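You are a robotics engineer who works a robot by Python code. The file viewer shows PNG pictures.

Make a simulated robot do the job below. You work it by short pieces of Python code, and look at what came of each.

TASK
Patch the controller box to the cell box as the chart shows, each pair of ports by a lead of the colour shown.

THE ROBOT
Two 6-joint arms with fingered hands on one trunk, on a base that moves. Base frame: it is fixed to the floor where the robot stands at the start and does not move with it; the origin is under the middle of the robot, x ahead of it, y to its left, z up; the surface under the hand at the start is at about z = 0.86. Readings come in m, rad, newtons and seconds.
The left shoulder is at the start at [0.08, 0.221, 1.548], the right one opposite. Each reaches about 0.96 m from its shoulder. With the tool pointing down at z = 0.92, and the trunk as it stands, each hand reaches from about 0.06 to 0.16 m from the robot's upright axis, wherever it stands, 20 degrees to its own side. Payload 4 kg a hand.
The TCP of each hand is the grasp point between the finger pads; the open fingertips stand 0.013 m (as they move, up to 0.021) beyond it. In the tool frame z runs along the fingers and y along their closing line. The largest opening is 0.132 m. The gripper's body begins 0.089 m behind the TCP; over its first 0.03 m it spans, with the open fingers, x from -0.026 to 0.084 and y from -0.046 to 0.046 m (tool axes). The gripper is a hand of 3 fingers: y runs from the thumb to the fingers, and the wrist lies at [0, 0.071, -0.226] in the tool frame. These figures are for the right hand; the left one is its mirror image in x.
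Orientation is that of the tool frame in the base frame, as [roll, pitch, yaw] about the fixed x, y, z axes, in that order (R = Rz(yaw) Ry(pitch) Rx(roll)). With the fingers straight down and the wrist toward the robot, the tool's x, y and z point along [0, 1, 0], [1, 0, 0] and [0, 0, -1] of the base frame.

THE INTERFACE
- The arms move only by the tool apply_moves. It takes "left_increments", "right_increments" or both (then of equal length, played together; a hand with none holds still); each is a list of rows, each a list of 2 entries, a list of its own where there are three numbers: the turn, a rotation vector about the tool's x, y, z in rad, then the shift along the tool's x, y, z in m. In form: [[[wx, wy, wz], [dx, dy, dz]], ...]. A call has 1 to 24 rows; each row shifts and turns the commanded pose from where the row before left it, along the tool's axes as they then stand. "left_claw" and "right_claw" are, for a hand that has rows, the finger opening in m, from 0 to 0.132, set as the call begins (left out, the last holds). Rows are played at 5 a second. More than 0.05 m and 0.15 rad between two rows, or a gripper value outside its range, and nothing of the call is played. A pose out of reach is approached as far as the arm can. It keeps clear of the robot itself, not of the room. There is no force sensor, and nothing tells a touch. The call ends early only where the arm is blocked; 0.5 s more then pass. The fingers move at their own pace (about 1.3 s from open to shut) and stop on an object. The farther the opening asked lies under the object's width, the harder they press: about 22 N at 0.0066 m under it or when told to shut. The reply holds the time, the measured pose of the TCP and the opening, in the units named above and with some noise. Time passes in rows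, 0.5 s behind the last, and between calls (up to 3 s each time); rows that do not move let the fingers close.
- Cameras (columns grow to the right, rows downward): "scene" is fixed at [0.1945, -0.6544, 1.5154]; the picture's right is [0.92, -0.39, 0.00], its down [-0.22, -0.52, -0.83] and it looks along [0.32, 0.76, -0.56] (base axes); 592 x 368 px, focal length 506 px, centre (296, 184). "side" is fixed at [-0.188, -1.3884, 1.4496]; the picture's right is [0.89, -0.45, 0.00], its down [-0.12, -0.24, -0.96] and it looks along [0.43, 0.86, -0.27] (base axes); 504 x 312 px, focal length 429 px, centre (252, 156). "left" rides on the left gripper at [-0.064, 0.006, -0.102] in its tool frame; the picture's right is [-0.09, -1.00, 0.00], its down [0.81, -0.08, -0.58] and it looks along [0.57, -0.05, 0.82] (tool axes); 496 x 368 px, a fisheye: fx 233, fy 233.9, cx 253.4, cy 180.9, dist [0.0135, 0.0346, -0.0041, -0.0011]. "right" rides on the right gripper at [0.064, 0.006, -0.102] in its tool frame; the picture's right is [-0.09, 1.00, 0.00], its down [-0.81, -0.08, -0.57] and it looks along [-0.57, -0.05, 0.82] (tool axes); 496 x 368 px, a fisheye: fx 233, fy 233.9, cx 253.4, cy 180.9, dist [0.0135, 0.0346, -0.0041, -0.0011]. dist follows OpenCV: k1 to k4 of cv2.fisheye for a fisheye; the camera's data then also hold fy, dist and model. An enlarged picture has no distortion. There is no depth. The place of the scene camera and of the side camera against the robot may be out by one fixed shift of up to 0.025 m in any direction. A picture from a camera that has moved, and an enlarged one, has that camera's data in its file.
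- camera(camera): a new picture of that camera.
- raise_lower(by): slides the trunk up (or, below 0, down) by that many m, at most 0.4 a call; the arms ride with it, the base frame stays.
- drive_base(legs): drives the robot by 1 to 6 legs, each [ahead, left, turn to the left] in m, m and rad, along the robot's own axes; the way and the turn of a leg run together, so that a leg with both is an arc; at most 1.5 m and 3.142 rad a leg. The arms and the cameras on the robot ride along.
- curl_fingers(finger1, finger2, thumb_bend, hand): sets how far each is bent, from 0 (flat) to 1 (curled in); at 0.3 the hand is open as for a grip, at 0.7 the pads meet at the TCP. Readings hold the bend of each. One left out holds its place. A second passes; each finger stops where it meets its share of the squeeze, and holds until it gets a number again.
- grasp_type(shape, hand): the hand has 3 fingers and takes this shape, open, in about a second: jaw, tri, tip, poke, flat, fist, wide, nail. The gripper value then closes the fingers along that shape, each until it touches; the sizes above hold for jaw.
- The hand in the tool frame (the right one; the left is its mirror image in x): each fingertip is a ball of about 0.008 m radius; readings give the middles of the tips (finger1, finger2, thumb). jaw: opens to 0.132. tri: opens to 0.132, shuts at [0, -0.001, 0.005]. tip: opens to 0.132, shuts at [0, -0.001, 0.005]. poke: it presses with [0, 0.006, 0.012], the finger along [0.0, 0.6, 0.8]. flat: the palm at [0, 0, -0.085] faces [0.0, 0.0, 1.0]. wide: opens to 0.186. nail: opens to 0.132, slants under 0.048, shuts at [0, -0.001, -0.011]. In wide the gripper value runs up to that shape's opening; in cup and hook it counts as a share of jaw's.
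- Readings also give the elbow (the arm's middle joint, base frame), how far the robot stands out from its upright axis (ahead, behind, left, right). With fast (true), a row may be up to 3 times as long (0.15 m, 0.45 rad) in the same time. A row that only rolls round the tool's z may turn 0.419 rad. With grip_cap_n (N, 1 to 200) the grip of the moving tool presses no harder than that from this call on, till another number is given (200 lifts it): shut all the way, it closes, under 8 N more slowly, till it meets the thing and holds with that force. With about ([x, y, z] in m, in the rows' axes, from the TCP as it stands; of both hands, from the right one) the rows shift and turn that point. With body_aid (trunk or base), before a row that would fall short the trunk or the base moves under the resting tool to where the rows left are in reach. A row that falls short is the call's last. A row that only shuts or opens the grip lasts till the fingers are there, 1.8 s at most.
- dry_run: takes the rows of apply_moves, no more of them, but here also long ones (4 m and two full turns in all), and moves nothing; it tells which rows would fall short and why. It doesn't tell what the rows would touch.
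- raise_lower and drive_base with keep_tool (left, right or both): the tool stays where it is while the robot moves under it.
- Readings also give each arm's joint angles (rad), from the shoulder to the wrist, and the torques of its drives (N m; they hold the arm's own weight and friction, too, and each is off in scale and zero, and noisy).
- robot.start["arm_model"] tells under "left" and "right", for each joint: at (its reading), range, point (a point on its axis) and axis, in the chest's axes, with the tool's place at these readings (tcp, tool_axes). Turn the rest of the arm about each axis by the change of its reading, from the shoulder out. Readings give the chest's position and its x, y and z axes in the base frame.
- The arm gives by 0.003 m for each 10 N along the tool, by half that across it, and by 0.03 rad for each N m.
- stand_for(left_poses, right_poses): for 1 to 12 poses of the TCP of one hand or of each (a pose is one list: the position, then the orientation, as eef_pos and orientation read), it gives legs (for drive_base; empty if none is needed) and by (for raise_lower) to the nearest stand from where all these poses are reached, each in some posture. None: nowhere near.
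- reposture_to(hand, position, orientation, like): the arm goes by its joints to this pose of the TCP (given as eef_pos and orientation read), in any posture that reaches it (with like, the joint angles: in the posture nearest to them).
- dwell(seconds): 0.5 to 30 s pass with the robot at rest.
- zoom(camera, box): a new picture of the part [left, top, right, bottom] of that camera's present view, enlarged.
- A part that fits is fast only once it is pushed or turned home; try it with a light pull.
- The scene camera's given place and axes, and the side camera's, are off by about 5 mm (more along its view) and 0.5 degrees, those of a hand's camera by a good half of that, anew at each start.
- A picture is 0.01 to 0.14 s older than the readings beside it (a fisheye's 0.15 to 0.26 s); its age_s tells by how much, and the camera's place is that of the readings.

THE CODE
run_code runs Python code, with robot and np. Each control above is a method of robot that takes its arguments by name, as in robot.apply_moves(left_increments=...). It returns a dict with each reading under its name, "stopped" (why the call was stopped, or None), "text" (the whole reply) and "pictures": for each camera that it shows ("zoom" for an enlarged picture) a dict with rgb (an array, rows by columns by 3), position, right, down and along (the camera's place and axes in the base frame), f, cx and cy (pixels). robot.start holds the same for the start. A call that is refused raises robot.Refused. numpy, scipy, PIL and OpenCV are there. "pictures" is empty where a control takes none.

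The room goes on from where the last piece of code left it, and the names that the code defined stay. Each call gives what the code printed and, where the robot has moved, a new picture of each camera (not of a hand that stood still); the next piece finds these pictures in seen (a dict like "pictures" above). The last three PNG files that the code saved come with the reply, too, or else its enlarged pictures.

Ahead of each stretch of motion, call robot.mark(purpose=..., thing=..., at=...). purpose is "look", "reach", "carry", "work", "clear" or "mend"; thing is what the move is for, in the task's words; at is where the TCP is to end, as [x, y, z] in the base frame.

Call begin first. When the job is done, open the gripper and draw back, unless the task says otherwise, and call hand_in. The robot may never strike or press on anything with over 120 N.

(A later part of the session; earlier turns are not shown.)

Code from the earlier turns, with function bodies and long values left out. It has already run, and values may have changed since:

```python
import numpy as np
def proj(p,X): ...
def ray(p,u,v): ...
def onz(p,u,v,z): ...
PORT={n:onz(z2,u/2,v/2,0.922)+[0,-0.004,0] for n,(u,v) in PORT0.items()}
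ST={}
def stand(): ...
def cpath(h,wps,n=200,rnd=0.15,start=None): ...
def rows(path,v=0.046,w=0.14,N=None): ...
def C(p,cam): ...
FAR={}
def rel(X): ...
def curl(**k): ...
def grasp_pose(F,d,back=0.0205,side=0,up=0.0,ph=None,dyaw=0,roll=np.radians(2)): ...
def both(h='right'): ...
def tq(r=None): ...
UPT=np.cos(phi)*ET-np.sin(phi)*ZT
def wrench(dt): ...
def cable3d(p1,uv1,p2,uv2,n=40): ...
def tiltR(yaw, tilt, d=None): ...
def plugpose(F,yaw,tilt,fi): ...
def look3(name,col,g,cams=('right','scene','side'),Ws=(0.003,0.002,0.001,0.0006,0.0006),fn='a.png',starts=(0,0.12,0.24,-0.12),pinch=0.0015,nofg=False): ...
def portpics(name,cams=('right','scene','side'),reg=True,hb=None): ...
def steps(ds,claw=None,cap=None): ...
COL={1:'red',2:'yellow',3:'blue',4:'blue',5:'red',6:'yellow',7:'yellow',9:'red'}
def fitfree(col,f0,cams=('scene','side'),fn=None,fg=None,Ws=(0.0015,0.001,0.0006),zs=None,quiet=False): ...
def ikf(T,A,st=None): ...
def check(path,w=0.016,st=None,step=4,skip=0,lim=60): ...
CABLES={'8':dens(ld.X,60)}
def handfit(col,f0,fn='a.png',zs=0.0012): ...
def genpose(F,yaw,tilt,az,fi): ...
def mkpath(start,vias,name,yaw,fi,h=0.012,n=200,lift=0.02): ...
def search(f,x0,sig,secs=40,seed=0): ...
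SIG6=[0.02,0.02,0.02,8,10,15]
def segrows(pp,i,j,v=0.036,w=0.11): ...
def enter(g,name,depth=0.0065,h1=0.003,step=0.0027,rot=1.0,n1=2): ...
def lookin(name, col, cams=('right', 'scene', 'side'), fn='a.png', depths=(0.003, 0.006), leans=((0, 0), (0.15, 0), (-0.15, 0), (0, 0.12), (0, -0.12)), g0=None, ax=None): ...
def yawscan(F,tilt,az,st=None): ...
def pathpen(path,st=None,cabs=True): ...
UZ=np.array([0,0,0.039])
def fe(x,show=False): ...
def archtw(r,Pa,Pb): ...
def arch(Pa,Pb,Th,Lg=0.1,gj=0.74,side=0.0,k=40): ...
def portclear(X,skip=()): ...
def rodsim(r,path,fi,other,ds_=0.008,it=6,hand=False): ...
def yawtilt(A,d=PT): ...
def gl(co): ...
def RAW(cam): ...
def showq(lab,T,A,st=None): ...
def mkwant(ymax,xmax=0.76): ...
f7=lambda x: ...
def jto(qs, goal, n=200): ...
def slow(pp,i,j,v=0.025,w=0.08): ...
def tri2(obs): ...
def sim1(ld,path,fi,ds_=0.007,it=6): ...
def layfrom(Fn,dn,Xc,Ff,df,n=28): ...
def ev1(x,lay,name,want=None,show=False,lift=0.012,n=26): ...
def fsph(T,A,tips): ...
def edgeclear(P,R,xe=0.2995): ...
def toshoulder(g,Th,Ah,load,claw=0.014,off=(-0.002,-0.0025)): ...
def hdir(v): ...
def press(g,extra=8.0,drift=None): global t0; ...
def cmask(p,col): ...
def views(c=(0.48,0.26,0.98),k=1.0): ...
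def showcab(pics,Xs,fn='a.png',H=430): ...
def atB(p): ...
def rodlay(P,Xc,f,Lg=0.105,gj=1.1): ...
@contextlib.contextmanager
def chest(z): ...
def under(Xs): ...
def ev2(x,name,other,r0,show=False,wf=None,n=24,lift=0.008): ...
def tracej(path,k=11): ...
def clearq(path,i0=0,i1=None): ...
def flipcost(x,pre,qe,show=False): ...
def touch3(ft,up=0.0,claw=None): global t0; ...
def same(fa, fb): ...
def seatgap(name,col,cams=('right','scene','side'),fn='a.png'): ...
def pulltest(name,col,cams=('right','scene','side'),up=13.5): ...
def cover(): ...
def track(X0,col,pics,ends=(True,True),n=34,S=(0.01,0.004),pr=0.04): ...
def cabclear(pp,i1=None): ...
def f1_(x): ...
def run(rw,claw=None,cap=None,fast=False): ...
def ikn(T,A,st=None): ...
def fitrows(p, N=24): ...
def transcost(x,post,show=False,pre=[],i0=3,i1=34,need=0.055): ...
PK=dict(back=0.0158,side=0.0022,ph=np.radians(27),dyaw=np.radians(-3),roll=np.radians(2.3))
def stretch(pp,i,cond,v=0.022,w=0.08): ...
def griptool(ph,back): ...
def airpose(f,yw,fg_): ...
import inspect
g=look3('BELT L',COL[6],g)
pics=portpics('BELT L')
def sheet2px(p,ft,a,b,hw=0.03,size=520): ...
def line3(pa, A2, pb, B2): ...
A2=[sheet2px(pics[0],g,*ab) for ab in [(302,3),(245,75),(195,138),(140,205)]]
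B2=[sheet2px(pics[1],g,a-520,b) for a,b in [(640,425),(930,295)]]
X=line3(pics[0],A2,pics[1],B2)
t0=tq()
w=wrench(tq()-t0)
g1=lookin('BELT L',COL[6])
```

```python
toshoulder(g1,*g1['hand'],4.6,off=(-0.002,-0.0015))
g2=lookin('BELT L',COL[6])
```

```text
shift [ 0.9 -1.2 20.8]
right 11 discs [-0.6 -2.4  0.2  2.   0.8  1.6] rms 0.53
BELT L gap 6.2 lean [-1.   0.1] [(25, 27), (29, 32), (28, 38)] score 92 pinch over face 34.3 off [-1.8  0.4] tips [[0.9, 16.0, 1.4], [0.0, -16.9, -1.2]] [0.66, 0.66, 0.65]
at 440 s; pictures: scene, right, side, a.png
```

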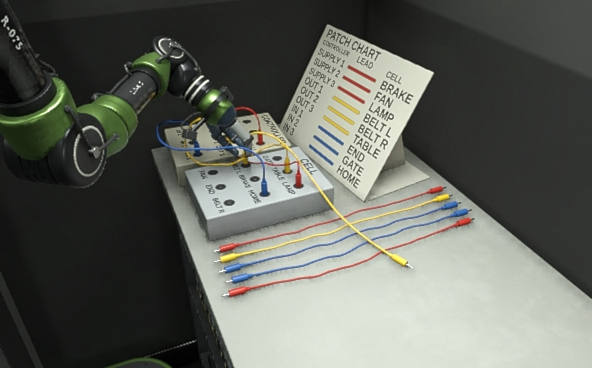

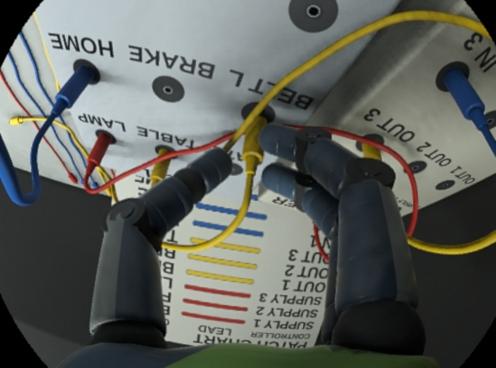

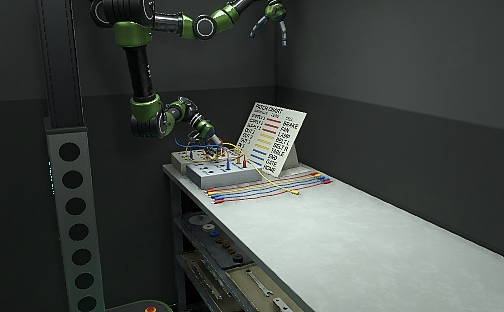

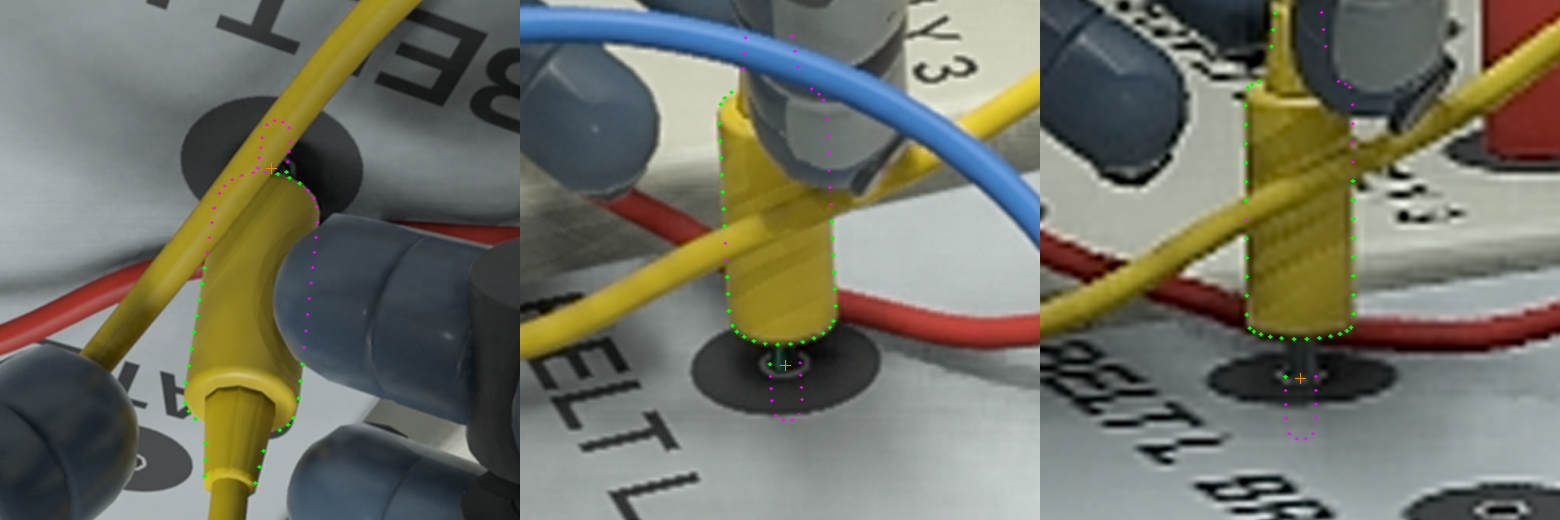

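```python
d_=-1.7*hdir(UPT); steps([(d_[0],d_[1],0.6)])
curl(finger2=0.705,thumb_bend=0.725)
g2=lookin('BELT L',COL[6])
```

```text
bend [0.66, 0.69, 0.71] tips rel [[10.17, 6.43, 21.25], [-0.08, 11.54, -1.15], [0.21, -7.84, 3.23]] w 0.0094
right 10 discs [-0.  -2.  -0.6  1.5  1.7  3.2] rms 0.32
BELT L gap 6.3 lean [-0.5 -0. ] [(15, 16), (28, 30), (28, 34)] score 74 pinch over face 36.0 off [ 0.2 -1.4] tips [[-0.1, 11.5, -1.2], [0.2, -7.8, 3.2]] [0.66, 0.69, 0.71]
at 442 s; pictures: scene, right, side, a.png
```

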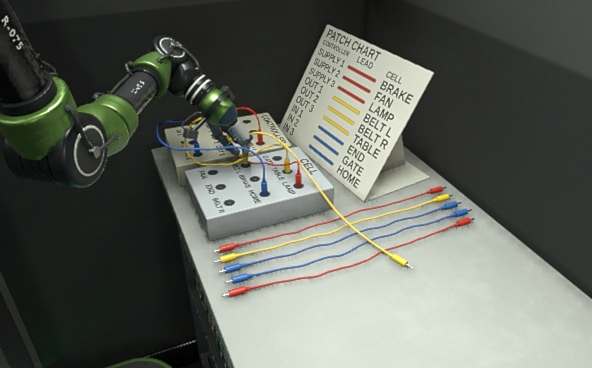

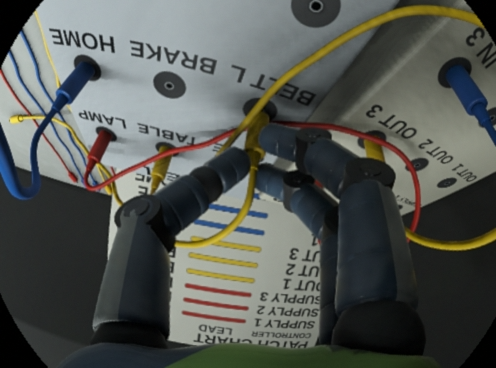

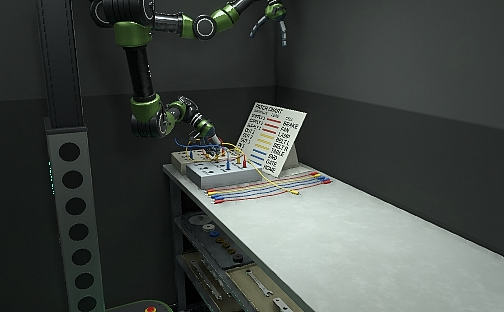

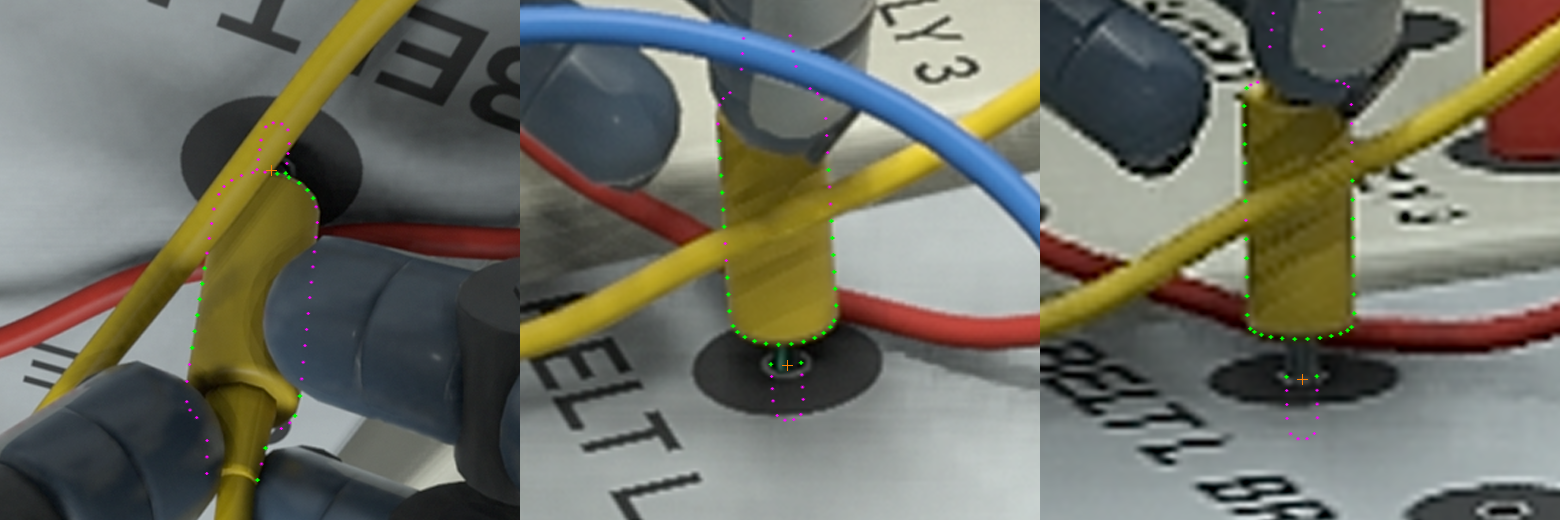

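```python
g2['P']=PORT['BELT L']; press(g2); s_=seatgap('BELT L',COL[6])
```

```text
drift [-1.5  0.   0. ] force [-0.6  0.3  9.4] [0.66, 0.7, 0.71] [[-1.2, 9.8, -2.1], [0.4, -8.5, 3.2]]
right 7 discs [-0.2 -1.5  0.3  2.2  1.   3. ] rms 0.57
BELT L gap 0.2 lean [ 1.4 -1.2] [(12, 14), (23, 27), (29, 32)]
at 444 s; pictures: scene, right, side, a.png
```

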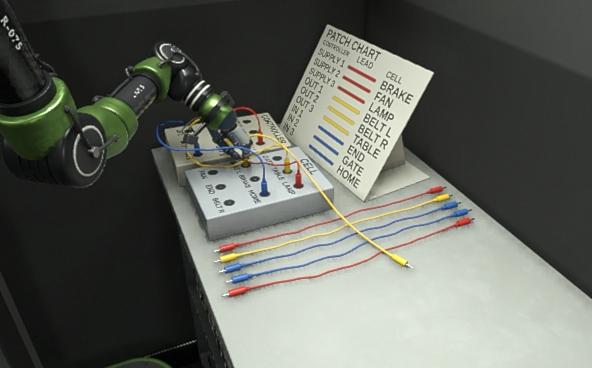

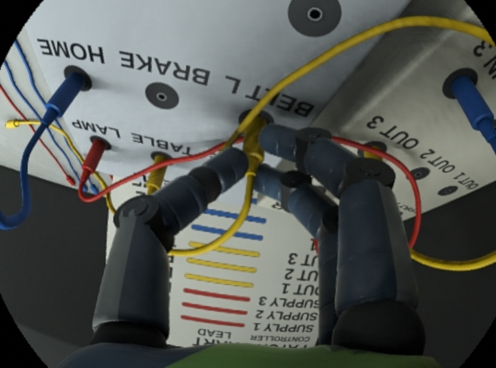

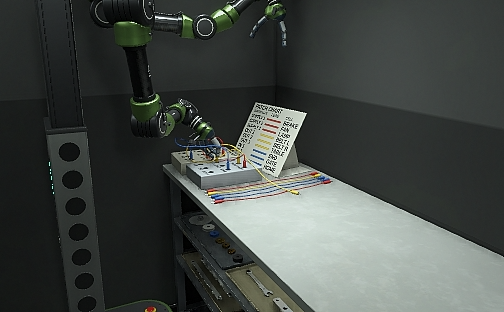

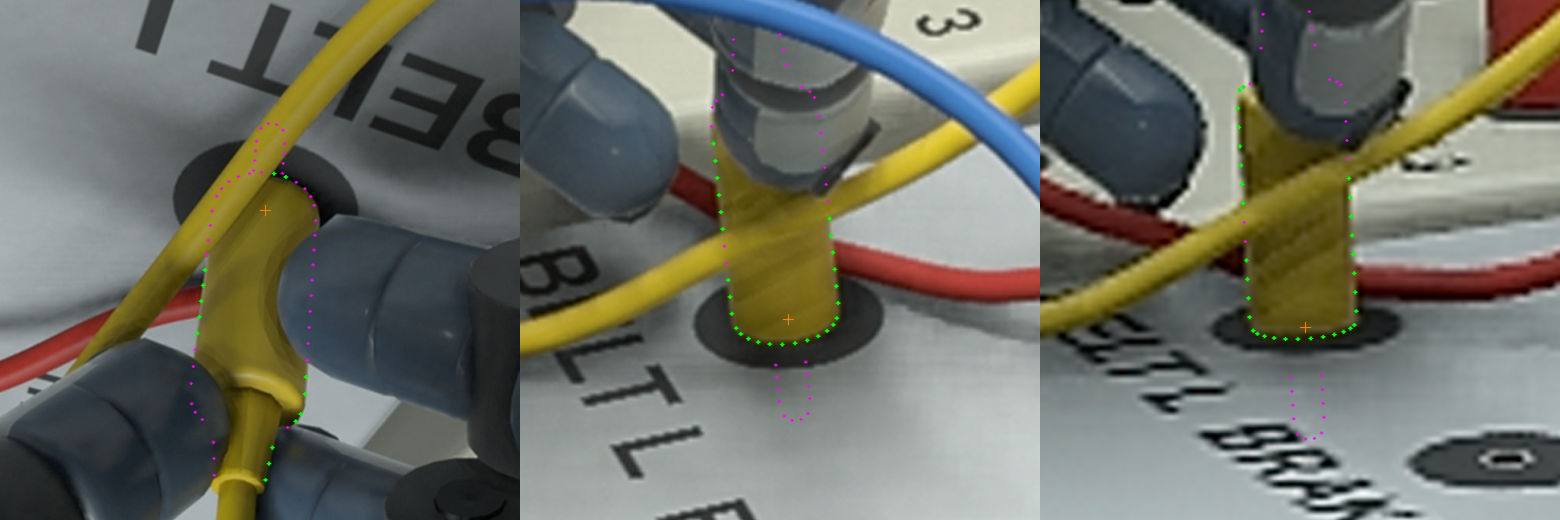

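```python
s_=pulltest('BELT L',COL[6])
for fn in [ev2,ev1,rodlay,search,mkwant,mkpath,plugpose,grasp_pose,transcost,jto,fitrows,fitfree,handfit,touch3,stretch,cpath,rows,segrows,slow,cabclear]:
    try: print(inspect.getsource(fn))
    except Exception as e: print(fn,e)
```

```text
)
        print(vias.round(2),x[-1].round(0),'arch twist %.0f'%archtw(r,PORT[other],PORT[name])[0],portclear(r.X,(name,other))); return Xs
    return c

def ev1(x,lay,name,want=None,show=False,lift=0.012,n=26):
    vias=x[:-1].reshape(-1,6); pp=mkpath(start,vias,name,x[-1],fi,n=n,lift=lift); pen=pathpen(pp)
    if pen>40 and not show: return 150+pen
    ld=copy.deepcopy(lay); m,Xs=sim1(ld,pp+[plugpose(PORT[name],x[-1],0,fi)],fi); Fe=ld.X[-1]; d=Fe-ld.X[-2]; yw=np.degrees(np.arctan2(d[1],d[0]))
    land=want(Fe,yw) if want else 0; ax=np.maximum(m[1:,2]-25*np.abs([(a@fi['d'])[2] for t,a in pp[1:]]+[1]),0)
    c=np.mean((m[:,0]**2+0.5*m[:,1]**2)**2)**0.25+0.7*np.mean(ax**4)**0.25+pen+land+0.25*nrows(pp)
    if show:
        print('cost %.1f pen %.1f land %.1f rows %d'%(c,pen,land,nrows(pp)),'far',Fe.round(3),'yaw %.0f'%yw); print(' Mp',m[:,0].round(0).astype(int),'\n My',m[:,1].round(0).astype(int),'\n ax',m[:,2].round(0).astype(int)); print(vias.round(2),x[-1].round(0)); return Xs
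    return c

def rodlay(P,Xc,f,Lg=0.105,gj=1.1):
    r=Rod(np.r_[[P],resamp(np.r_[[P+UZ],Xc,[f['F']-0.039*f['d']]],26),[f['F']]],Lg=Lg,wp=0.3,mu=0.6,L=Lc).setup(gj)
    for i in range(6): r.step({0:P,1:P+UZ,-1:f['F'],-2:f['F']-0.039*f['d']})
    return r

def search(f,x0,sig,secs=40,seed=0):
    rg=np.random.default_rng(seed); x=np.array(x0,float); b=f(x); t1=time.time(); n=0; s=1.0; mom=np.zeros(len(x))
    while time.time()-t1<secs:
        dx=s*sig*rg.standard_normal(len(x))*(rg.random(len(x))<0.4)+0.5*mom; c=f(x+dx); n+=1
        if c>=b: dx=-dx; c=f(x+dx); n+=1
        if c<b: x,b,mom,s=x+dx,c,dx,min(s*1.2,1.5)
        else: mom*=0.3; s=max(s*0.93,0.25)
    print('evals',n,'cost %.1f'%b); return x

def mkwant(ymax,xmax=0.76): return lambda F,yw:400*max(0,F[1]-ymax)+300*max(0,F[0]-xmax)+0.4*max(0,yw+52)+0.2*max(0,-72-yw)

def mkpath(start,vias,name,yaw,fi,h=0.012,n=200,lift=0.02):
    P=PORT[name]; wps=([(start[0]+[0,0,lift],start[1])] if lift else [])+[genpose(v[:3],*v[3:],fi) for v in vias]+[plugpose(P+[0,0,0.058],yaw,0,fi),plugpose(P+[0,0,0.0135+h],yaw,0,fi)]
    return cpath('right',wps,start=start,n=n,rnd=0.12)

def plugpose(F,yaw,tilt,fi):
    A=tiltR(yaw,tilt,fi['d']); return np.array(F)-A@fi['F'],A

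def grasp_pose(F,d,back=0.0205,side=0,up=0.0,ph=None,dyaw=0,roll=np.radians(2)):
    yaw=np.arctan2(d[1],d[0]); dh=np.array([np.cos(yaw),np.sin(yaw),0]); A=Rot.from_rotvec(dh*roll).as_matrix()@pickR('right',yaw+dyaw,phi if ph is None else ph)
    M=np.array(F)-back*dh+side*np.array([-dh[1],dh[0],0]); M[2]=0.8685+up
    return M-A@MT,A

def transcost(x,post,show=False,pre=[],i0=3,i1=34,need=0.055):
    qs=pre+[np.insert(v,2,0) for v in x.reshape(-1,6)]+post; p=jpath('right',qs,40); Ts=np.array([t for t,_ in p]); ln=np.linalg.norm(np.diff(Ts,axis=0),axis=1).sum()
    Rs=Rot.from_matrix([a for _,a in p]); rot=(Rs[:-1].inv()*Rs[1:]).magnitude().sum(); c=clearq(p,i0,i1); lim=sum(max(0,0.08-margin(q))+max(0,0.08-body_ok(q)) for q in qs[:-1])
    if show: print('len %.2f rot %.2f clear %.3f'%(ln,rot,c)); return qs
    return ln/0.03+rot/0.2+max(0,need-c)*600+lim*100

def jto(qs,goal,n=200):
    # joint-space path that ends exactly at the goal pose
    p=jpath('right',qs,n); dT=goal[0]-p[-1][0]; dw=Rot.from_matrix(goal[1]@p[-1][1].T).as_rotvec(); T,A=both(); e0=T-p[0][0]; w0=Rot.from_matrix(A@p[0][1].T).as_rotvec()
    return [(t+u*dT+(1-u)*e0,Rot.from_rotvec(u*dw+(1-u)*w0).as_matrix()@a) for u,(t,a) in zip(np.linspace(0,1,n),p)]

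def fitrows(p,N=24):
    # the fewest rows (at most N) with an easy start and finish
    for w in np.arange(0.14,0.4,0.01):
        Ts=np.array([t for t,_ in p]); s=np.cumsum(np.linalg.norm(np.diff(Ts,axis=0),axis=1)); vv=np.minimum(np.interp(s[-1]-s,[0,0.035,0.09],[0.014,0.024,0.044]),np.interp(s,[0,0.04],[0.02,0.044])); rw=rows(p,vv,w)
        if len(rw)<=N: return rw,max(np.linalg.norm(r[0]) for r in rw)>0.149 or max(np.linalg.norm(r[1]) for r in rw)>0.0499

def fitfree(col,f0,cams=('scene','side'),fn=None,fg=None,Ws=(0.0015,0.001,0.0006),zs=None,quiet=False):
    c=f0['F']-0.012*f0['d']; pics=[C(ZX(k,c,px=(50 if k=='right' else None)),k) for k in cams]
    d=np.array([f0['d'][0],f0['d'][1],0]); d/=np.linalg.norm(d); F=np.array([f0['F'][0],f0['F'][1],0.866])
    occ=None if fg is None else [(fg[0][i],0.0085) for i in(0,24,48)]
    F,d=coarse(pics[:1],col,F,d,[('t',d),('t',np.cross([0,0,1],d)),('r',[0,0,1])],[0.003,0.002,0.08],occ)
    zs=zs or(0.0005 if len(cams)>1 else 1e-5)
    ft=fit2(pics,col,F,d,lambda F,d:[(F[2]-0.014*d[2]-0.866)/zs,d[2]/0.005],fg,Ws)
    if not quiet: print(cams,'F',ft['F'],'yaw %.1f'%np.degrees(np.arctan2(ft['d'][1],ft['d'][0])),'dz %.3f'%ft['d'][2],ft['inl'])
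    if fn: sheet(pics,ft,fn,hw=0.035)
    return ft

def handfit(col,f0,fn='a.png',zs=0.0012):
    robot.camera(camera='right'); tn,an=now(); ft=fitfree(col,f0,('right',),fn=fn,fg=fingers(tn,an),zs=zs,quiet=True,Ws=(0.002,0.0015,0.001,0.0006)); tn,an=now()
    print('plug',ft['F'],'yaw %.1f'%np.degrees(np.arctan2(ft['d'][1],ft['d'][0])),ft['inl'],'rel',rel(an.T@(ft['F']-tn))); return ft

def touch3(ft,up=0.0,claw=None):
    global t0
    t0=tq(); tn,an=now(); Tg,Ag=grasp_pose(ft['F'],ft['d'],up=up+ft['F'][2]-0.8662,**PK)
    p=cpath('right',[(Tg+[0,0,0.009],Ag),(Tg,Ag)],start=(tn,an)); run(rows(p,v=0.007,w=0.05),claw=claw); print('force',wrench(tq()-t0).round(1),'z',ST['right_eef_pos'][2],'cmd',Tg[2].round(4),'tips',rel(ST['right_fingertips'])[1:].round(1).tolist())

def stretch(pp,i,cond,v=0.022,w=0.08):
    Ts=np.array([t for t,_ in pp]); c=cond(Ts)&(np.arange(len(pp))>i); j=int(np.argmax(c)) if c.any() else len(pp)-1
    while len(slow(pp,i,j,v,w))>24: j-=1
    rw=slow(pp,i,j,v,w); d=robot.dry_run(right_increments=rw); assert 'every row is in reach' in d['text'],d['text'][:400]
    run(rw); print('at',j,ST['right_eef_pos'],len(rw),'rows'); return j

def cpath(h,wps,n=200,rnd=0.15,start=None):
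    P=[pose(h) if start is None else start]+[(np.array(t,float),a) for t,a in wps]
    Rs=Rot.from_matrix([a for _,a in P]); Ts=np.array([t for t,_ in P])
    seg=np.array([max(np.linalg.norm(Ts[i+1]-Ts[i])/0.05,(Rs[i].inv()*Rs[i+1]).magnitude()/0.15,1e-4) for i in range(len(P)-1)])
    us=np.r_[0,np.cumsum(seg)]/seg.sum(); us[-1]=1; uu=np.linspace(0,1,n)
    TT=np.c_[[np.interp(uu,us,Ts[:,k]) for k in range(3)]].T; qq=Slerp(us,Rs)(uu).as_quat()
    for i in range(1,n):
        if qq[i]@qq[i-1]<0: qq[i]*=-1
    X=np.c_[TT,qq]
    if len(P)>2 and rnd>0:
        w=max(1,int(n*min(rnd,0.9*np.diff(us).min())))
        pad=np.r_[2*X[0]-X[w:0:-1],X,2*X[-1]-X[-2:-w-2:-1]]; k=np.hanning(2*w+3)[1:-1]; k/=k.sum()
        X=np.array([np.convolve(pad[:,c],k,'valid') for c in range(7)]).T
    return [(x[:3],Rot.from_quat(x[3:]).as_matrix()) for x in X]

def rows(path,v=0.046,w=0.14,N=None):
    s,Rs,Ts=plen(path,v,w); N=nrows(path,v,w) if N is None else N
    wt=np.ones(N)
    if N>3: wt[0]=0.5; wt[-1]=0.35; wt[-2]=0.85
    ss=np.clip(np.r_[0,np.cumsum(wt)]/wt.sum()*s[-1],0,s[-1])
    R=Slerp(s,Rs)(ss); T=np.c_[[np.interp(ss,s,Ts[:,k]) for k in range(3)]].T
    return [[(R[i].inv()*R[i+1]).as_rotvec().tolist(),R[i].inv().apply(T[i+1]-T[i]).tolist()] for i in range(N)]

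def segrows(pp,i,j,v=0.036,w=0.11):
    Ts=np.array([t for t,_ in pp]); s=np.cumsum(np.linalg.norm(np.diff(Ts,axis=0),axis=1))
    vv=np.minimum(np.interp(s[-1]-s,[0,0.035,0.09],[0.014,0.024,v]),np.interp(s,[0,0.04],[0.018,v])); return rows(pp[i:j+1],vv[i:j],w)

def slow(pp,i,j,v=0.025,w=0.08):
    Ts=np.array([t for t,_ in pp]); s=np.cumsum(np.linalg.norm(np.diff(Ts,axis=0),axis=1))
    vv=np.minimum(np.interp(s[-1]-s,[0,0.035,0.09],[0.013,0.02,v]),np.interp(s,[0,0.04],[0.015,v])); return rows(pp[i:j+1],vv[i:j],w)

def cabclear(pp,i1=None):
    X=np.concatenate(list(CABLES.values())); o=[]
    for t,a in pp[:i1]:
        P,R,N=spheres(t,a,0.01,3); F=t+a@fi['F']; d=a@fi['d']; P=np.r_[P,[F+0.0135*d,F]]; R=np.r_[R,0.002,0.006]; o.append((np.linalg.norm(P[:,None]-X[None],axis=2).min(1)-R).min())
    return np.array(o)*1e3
at 445 s; pictures: scene, right, side, a.png
```

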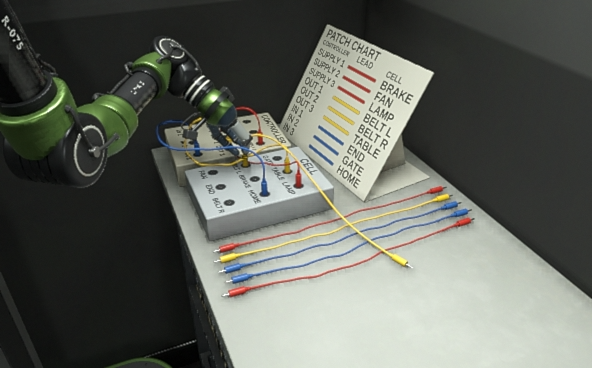

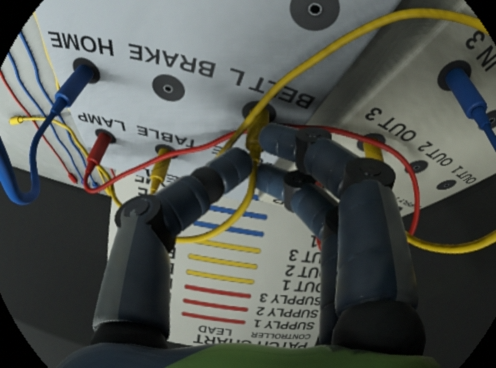

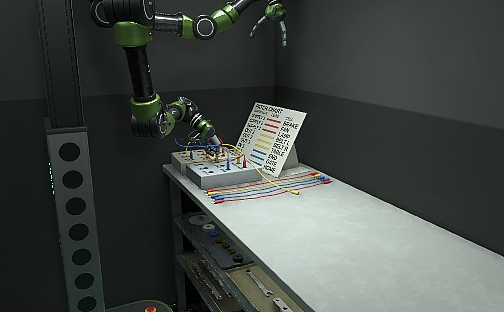

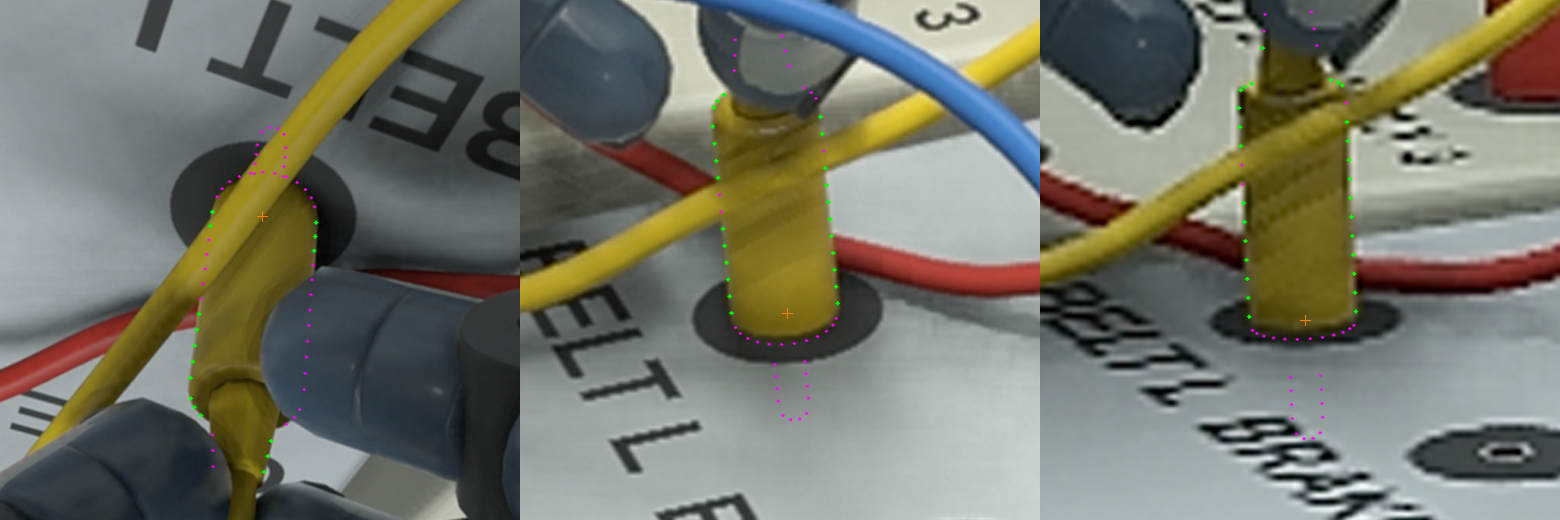

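```python
print((s_['F']-PORT['BELT L'])*1e3)
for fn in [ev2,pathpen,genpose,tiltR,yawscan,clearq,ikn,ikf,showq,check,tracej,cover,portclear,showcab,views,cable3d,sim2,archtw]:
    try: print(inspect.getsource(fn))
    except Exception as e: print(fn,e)
```

```text
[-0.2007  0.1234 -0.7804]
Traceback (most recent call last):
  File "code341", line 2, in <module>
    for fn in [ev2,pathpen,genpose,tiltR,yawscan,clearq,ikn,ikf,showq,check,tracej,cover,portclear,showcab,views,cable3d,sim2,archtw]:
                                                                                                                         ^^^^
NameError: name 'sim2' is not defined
at 445 s; pictures: none, as the robot has not moved
```

```python
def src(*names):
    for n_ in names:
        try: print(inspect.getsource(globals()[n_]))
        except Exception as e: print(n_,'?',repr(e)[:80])
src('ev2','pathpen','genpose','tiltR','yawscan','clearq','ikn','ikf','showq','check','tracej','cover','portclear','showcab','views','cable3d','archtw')
```

```text
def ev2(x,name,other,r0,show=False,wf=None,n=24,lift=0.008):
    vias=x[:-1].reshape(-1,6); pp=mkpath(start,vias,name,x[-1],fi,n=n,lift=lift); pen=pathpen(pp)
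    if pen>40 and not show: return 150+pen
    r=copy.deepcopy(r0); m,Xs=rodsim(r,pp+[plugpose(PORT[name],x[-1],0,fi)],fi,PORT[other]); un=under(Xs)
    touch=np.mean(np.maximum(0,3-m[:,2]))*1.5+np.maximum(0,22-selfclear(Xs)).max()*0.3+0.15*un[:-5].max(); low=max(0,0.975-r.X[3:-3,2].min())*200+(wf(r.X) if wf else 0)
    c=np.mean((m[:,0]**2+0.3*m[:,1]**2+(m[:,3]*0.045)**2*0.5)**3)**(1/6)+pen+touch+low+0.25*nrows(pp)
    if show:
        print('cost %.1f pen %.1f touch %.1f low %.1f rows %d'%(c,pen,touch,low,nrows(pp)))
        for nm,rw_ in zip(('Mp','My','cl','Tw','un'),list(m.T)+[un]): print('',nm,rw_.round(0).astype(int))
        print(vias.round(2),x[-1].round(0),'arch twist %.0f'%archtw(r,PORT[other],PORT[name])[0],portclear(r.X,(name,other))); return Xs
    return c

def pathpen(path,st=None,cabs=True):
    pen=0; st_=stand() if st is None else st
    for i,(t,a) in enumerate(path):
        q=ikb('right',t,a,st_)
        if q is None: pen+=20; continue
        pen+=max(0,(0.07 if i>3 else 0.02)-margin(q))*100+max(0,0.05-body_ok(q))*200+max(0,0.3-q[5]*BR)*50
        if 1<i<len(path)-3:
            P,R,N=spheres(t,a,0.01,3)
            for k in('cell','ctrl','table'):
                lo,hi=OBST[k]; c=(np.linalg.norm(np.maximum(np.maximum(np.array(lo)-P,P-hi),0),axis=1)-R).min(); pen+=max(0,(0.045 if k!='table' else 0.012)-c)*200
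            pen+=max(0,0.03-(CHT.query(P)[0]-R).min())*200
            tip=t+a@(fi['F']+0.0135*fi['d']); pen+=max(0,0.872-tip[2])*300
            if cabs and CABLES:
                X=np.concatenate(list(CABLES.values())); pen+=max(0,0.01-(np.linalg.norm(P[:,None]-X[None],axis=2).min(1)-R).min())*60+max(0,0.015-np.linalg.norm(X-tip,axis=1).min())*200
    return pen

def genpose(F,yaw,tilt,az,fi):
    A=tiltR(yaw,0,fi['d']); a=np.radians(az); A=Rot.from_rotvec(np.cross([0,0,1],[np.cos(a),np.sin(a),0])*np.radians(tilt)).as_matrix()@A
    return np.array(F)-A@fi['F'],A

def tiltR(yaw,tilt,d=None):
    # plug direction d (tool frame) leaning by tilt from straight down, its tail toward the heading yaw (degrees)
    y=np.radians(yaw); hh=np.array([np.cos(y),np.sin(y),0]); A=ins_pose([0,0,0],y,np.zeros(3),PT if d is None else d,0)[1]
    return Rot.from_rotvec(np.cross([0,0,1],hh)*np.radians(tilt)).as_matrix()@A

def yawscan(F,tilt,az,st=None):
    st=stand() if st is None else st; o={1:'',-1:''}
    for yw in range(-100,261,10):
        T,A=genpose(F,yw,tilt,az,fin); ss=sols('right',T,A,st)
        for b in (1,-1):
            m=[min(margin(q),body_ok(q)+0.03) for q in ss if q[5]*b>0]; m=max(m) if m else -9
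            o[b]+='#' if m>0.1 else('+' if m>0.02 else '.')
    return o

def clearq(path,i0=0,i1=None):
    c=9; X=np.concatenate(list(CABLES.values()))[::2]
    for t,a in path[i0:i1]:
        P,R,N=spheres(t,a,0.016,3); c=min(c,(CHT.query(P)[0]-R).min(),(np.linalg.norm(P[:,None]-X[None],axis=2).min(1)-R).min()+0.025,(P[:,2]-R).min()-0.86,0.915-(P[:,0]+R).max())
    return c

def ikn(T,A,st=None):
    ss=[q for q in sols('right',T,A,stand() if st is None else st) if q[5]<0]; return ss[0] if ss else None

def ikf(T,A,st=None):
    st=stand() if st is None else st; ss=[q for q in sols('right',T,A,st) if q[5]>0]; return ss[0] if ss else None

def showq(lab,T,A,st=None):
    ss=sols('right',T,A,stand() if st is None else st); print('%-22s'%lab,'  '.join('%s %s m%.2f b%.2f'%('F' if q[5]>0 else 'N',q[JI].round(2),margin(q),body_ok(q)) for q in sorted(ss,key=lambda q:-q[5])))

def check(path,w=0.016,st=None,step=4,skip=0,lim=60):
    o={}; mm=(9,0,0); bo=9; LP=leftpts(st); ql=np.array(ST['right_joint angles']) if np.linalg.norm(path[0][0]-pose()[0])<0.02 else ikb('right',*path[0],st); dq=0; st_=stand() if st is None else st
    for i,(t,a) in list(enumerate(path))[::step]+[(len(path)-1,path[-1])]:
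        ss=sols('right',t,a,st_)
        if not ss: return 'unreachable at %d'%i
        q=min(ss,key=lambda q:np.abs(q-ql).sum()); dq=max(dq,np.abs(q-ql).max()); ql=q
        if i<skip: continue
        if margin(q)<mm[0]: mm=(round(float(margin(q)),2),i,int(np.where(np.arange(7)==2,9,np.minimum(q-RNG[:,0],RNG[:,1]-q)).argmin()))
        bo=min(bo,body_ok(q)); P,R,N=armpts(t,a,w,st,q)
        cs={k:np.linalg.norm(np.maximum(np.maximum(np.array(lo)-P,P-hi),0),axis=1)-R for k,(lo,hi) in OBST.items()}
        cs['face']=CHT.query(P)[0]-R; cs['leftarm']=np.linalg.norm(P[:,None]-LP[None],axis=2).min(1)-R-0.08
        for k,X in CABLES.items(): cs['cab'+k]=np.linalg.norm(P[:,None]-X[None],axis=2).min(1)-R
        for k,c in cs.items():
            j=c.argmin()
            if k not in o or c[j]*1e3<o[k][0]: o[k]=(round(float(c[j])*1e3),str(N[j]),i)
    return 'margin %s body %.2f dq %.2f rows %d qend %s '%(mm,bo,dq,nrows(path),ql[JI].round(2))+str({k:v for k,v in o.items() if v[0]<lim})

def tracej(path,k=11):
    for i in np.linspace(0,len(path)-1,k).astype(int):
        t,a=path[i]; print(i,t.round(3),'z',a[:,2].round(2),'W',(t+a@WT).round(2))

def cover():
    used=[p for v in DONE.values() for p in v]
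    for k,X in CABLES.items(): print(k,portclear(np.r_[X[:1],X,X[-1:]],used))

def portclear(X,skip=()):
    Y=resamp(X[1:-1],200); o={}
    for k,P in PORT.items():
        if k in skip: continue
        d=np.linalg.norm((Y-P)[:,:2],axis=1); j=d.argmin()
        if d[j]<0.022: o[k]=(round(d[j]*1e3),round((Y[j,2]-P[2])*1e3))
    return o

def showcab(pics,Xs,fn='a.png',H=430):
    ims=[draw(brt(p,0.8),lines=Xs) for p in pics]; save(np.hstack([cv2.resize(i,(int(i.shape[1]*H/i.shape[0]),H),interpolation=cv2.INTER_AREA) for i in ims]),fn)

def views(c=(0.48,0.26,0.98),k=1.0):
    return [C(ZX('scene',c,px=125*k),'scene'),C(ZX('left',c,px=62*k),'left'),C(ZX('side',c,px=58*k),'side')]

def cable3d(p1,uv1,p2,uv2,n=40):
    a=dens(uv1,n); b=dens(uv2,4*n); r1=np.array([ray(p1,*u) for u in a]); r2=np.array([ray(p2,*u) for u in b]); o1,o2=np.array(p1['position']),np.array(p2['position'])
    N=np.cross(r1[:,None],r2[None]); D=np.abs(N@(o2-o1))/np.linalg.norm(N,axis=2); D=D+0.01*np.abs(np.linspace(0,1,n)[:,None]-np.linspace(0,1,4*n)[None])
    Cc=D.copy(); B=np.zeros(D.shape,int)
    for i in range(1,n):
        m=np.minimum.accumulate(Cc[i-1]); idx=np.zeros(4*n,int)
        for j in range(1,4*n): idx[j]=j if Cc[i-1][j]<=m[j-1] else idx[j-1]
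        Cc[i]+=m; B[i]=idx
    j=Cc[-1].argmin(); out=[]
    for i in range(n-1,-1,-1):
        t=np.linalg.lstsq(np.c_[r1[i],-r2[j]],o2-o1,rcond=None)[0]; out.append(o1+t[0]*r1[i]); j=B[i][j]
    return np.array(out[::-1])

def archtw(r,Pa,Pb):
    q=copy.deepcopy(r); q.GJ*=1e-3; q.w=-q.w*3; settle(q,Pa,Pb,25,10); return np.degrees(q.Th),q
at 445 s; pictures: none, as the robot has not moved
```

```python
psc=C(RAW('scene'),'scene')
F0=onz(psc,406,264,0.866); a_=np.radians(-65)
FAR[6]=fitfree(COL[6],dict(F=F0,d=np.array([np.cos(a_),np.sin(a_),0])),fn='a.png')
print('     '+''.join('%-5d'%y for y in range(-100,261,50)))
for nm in ['OUT 1','SUPPLY 1','IN 1','IN 2','OUT 2','SUPPLY 2']:
    for z in (1.36,1.40,1.44,1.48,1.53):
        with chest(z):
            print('%-8s %.2f'%(nm,z),yawscan(PORT[nm]+[0,0,0.0],0,0)[-1],yawscan(PORT[nm]+[0,0,0.07],0,0)[-1])
print(stand())
```

```text
('scene', 'side') F [ 0.6531 -0.1078  0.8666] yaw -68.7 dz 0.003 [(40, 58), (43, 58)]
     -100 -50  0    50   100  150  200  250  
OUT 1    1.36 ..........+##########..#####......... ...........+#########+.+#####........
OUT 1    1.40 ........++###########..####+......... ...........##########..+####+........
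OUT 1    1.44 .........############.+####.......... ..........+##########..#####.........
OUT 1    1.48 ..........###########.####........... .........+###########..####..........
OUT 1    1.53 ...........#########+.###............ ..........###########.####...........
SUPPLY 1 1.36 .........###########+.+###........... ..........+##########..####..........
SUPPLY 1 1.40 ..........##########+.###............ .........+##########+.+###...........
SUPPLY 1 1.44 ..........+#########..##+............ .........###########+.####...........
SUPPLY 1 1.48 ...........#########.+##............. ..........##########+.###............
SUPPLY 1 1.53 .............#######.#............... ...........#########.+##.............
IN 1     1.36 ...........+##########..######+...... ............+#########..+######+.....
IN 1     1.40 ...........+#########+.+######....... ............##########..#######......
IN 1     1.44 ..........+##########+.######........ ...........+##########..######.......
IN 1     1.48 .........+###########..#####......... ...........##########+.+#####+.......
IN 1     1.53 ..........###########.+####.......... .........++##########+.#####+........
IN 2     1.36 ............#########+.+######+...... ............+#########..+####+.......
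IN 2     1.40 ...........+#########..+#######++.... ............+########+..#####+.......
IN 2     1.44 ...........##########..########...... ............#########+.+######+......
IN 2     1.48 ..........+##########.+#######....... ...........+#########..########+.....
IN 2     1.53 ........++###########.#######........ ..........+##########..########......
OUT 2    1.36 ...........##########..#######....... ...........+#########..+#####+.......
OUT 2    1.40 ..........+##########.+######........ ...........+#########..#######+......
OUT 2    1.44 .........+##########+.######+........ ...........##########..#######.......
OUT 2    1.48 ........+###########+.######......... ..........+#########+.+######........
OUT 2    1.53 .........###########.+####........... .........+##########+.######.........
SUPPLY 2 1.36 .........+##########..#####.......... ..........+#########+..#####.........
SUPPLY 2 1.40 .........+##########..#####.......... ..........+#########+.+#####.........
SUPPLY 2 1.44 ........############.+####........... .........+##########..#####..........
SUPPLY 2 1.48 .........###########.####............ ........+###########..####+..........
SUPPLY 2 1.53 ..........##########.###............. .........###########.+###+...........
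(0.005, 0.165, 0.002, 1.5273)
at 445 s; pictures: a.png
```

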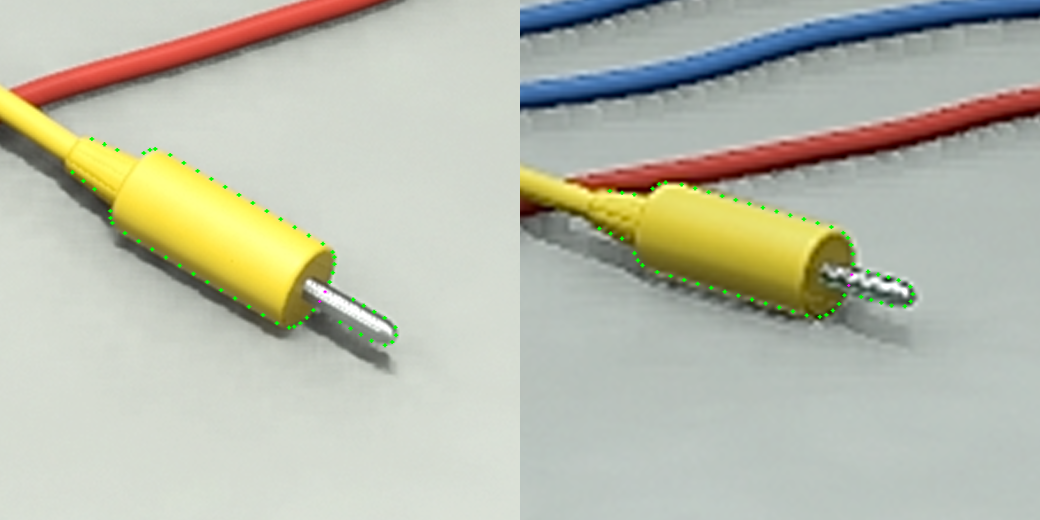

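```python
pics=views((0.54,0.12,0.95),1.5)
f=FAR[6]; P=PORT['BELT L']
X0=np.array([P+UZ,P+[0,0,0.07],P+[0.025,-0.02,0.092],[0.54,0.19,1.0],[0.58,0.11,0.95],[0.61,0.02,0.89],f['F']-0.039*f['d']])
X6=track(X0,COL[6],[pics[0],pics[2]],ends=(True,False),S=(0.02,0.01,0.004))
showcab(pics,[X6]+list(CABLES.values())); print(X6[::3].round(3))
```

```text
[[ 0.469  0.252  0.96 ]
 [ 0.485  0.244  0.994]
 [ 0.508  0.213  1.002]
 [ 0.531  0.186  0.988]
 [ 0.551  0.163  0.963]
 [ 0.564  0.134  0.941]
 [ 0.575  0.101  0.923]
 [ 0.588  0.07   0.901]
 [ 0.601  0.039  0.883]
 [ 0.613  0.002  0.873]
 [ 0.624 -0.035  0.87 ]
 [ 0.639 -0.072  0.867]]
at 445 s; pictures: a.png
```

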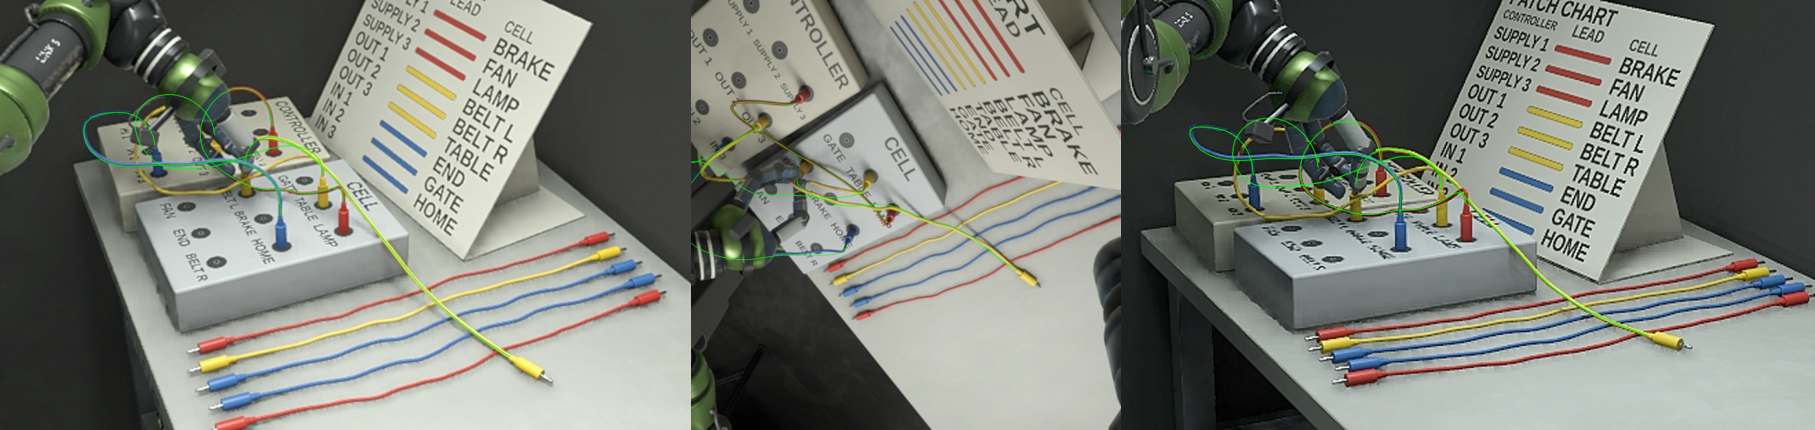

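```python
print(PK, SIG6)
PK=dict(back=0.0152,side=-0.0006,ph=np.radians(27),dyaw=0,roll=np.radians(2.5))
f=FAR[6]; Tg,Ag=grasp_pose(f['F'],f['d'],**PK); start=(Tg,Ag); fi=dict(F=Ag.T@(f['F']-Tg),d=Ag.T@f['d']); print(rel(fi['F']))
for z in (1.38,1.41,1.44,1.47,1.5,1.527):
    with chest(z):
        showq('pick %.2f'%z,Tg,Ag); showq('hover',Tg+[0,0,0.03],Ag)
        for yw in (150,160,170): showq('   ins %d'%yw,*plugpose(PORT['OUT 1'],yw,0,fi))
```

```text
{'back': 0.0158, 'side': 0.0022, 'ph': np.float64(0.47123889803846897), 'dyaw': np.float64(-0.05235987755982989), 'roll': np.float64(0.04014257279586958)} [0.02, 0.02, 0.02, 8, 10, 15]
[15.26 -0.52 -1.38]
pick 1.38              F [-0.26  0.21  1.42  2.44  0.92 -0.64] m0.42 b0.21  N [-0.26  0.21  1.42 -0.7  -0.92  2.5 ] m0.50 b0.21
hover                  F [-0.26  0.21  1.5   2.48  0.99 -0.71] m0.38 b0.21  N [-0.26  0.21  1.5  -0.66 -0.99  2.44] m0.57 b0.21
   ins 150             F [-0.69  0.73  0.96 -2.25  1.33 -0.69] m0.61 b0.31  N [-0.69  0.73  0.96  0.89 -1.33  2.45] m0.55 b0.31
   ins 160             F [-0.69  0.84  0.75 -2.2   1.41 -0.88] m0.40 b0.33  N [-0.69  0.84  0.75  0.94 -1.41  2.27] m0.40 b0.33
   ins 170             F [-0.7   1.04  0.37 -2.17  1.43 -1.13] m0.02 b0.36  N [-0.7   1.04  0.37  0.97 -1.43  2.02] m0.02 b0.36
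pick 1.41              F [-0.26  0.22  1.32  2.39  0.85 -0.56] m0.47 b0.21  N [-0.26  0.22  1.32 -0.75 -0.85  2.58] m0.42 b0.21
hover                  F [-0.26  0.21  1.42  2.44  0.92 -0.64] m0.42 b0.21  N [-0.26  0.21  1.42 -0.7  -0.92  2.5 ] m0.50 b0.21
   ins 150             F [-0.69  0.73  0.86 -2.23  1.27 -0.77] m0.51 b0.31  N [-0.69  0.73  0.86  0.91 -1.27  2.38] m0.51 b0.31
   ins 160             F [-0.69  0.87  0.61 -2.18  1.34 -0.97] m0.26 b0.34  N [-0.69  0.87  0.61  0.96 -1.34  2.17] m0.26 b0.34
   ins 170             
pick 1.44              F [-0.26  0.24  1.2   2.33  0.78 -0.47] m0.53 b0.22  N [-0.26  0.24  1.2  -0.81 -0.78  2.67] m0.33 b0.22
hover                  F [-0.26  0.22  1.32  2.39  0.85 -0.56] m0.47 b0.21  N [-0.26  0.22  1.32 -0.75 -0.85  2.58] m0.42 b0.21
   ins 150             F [-0.69  0.75  0.74 -2.2   1.21 -0.85] m0.39 b0.32  N [-0.69  0.75  0.74  0.94 -1.21  2.29] m0.39 b0.32
   ins 160             F [-0.69  0.95  0.35 -2.14  1.24 -1.12] m-0.00 b0.35  N [-0.69  0.95  0.35  1.   -1.24  2.02] m-0.00 b0.35
   ins 170             
pick 1.47              F [-0.26  0.27  1.07  2.25  0.72 -0.36] m0.61 b0.23  N [-0.26  0.27  1.07 -0.89 -0.72  2.78] m0.22 b0.23
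hover                  F [-0.26  0.24  1.2   2.33  0.78 -0.47] m0.53 b0.22  N [-0.26  0.24  1.2  -0.81 -0.78  2.67] m0.33 b0.22
   ins 150             F [-0.69  0.8   0.56 -2.15  1.13 -0.97] m0.21 b0.33  N [-0.69  0.8   0.56  0.99 -1.13  2.17] m0.21 b0.33
   ins 160             
   ins 170             
pick 1.50              F [-0.26  0.31  0.92  2.13  0.65 -0.21] m0.57 b0.24  N [-0.26  0.31  0.92 -1.01 -0.65  2.93] m0.07 b0.24
hover                  F [-0.26  0.27  1.07  2.25  0.72 -0.36] m0.61 b0.23  N [-0.26  0.27  1.07 -0.89 -0.72  2.78] m0.22 b0.23
   ins 150             
   ins 160             
   ins 170             
pick 1.53              F [-0.26  0.37  0.73  1.98  0.59 -0.02] m0.38 b0.26  N [-0.26  0.37  0.73 -1.16 -0.59  3.12] m-0.12 b0.26
hover                  F [-0.26  0.3   0.93  2.15  0.66 -0.23] m0.58 b0.24  N [-0.26  0.3   0.93 -0.99 -0.66  2.92] m0.09 b0.24
   ins 150             
   ins 160             
   ins 170
at 445 s; pictures: none, as the robot has not moved
```

```python
r0=rodlay(PORT['BELT L'],X6[1:-1],FAR[6])
x0=np.r_[0.70,-0.08,0.97,117,48,122, 0.65,0.09,1.09,140,50,168, 0.57,0.28,1.10,155,23,196, 0.50,0.42,1.03,162,10,222, 162]
sig=np.r_[np.tile(SIG6,4),3]
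ZC=1.40
with chest(ZC):
    Xs=ev2(x0,'OUT 1','BELT L',r0,show=True)
    x6=search(lambda x:ev2(x,'OUT 1','BELT L',r0),x0,sig,secs=50)
    Xs=ev2(x6,'OUT 1','BELT L',r0,show=True)
```

```text
cost 23.8 pen 0.0 touch 3.6 low 0.0 rows 22
 Mp [ 6 16 19 19 18 11 10  7  5  5  5  5  5  5  5  7  9 11 13 14 16 17 16 14 12]
 My [ 0  0  0  1 -1 -4 -2  0  6 11 12 13 12 10  8  5  2 -1 -3 -5 -5 -5 -5 -7 -9]
 cl [22 35 36 37 36 34 34 35 37 38 39 39 39 38 37 37 36 35 35 34 34 35 35 34 34]
 Tw [  0  -4  -8  -8   5  14   4  -3 -16 -18 -12  -3   8  19  30  40  49  57  66  78  93 111 130 153 170]
 un [20 20 22 24  0  0  0  0  0  0  0  0  0  0  0  0  0  0  0  0  0  0  0  0  0]
[[  0.7   -0.08   0.97 117.    48.   122.  ]
 [  0.65   0.09   1.09 140.    50.   168.  ]
 [  0.57   0.28   1.1  155.    23.   196.  ]
 [  0.5    0.42   1.03 162.    10.   222.  ]] 162.0 arch twist 243 {'IN 1': (7, 118), 'IN 3': (5, 94)}
evals 161 cost 18.5
cost 18.5 pen 0.0 touch 3.0 low 0.0 rows 22
 Mp [ 6  6  5  9 11  7  3  4  5  5  5  5  4  4  3  2  0 -2 -6 -8 -9 -3 10 13 11]
 My [  0   0   0  -1  -2  -6  -4  10  12  12  11  11  11  11  12  12  12  12  10   7   4  -1  -7  -8 -10]
 cl [22 27 28 33 34 32 27 37 39 38 38 38 38 38 39 39 37 33 28 19 15 29 34 34 33]
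 Tw [  0 -10 -18 -20 -13   9  -6 -48 -37 -20  -6   4  13  24  36  50  64  80  99 128 159 183 159 155 170]
 un [20 16 10  6  0  0  0  0  0  0  0  0  0  0  0  0  0  0  0  0  0  0  0  0  0]
[[  0.7   -0.14   0.88 126.86  73.31 120.9 ]
 [  0.64   0.09   1.08 144.01  46.26 158.03]
 [  0.55   0.32   1.05 163.46  35.74 253.14]
 [  0.53   0.43   0.96 171.75  10.42 252.42]] 169.0 arch twist 236 {'IN 1': (5, 121), 'IN 3': (7, 99)}
at 445 s; pictures: none, as the robot has not moved
```

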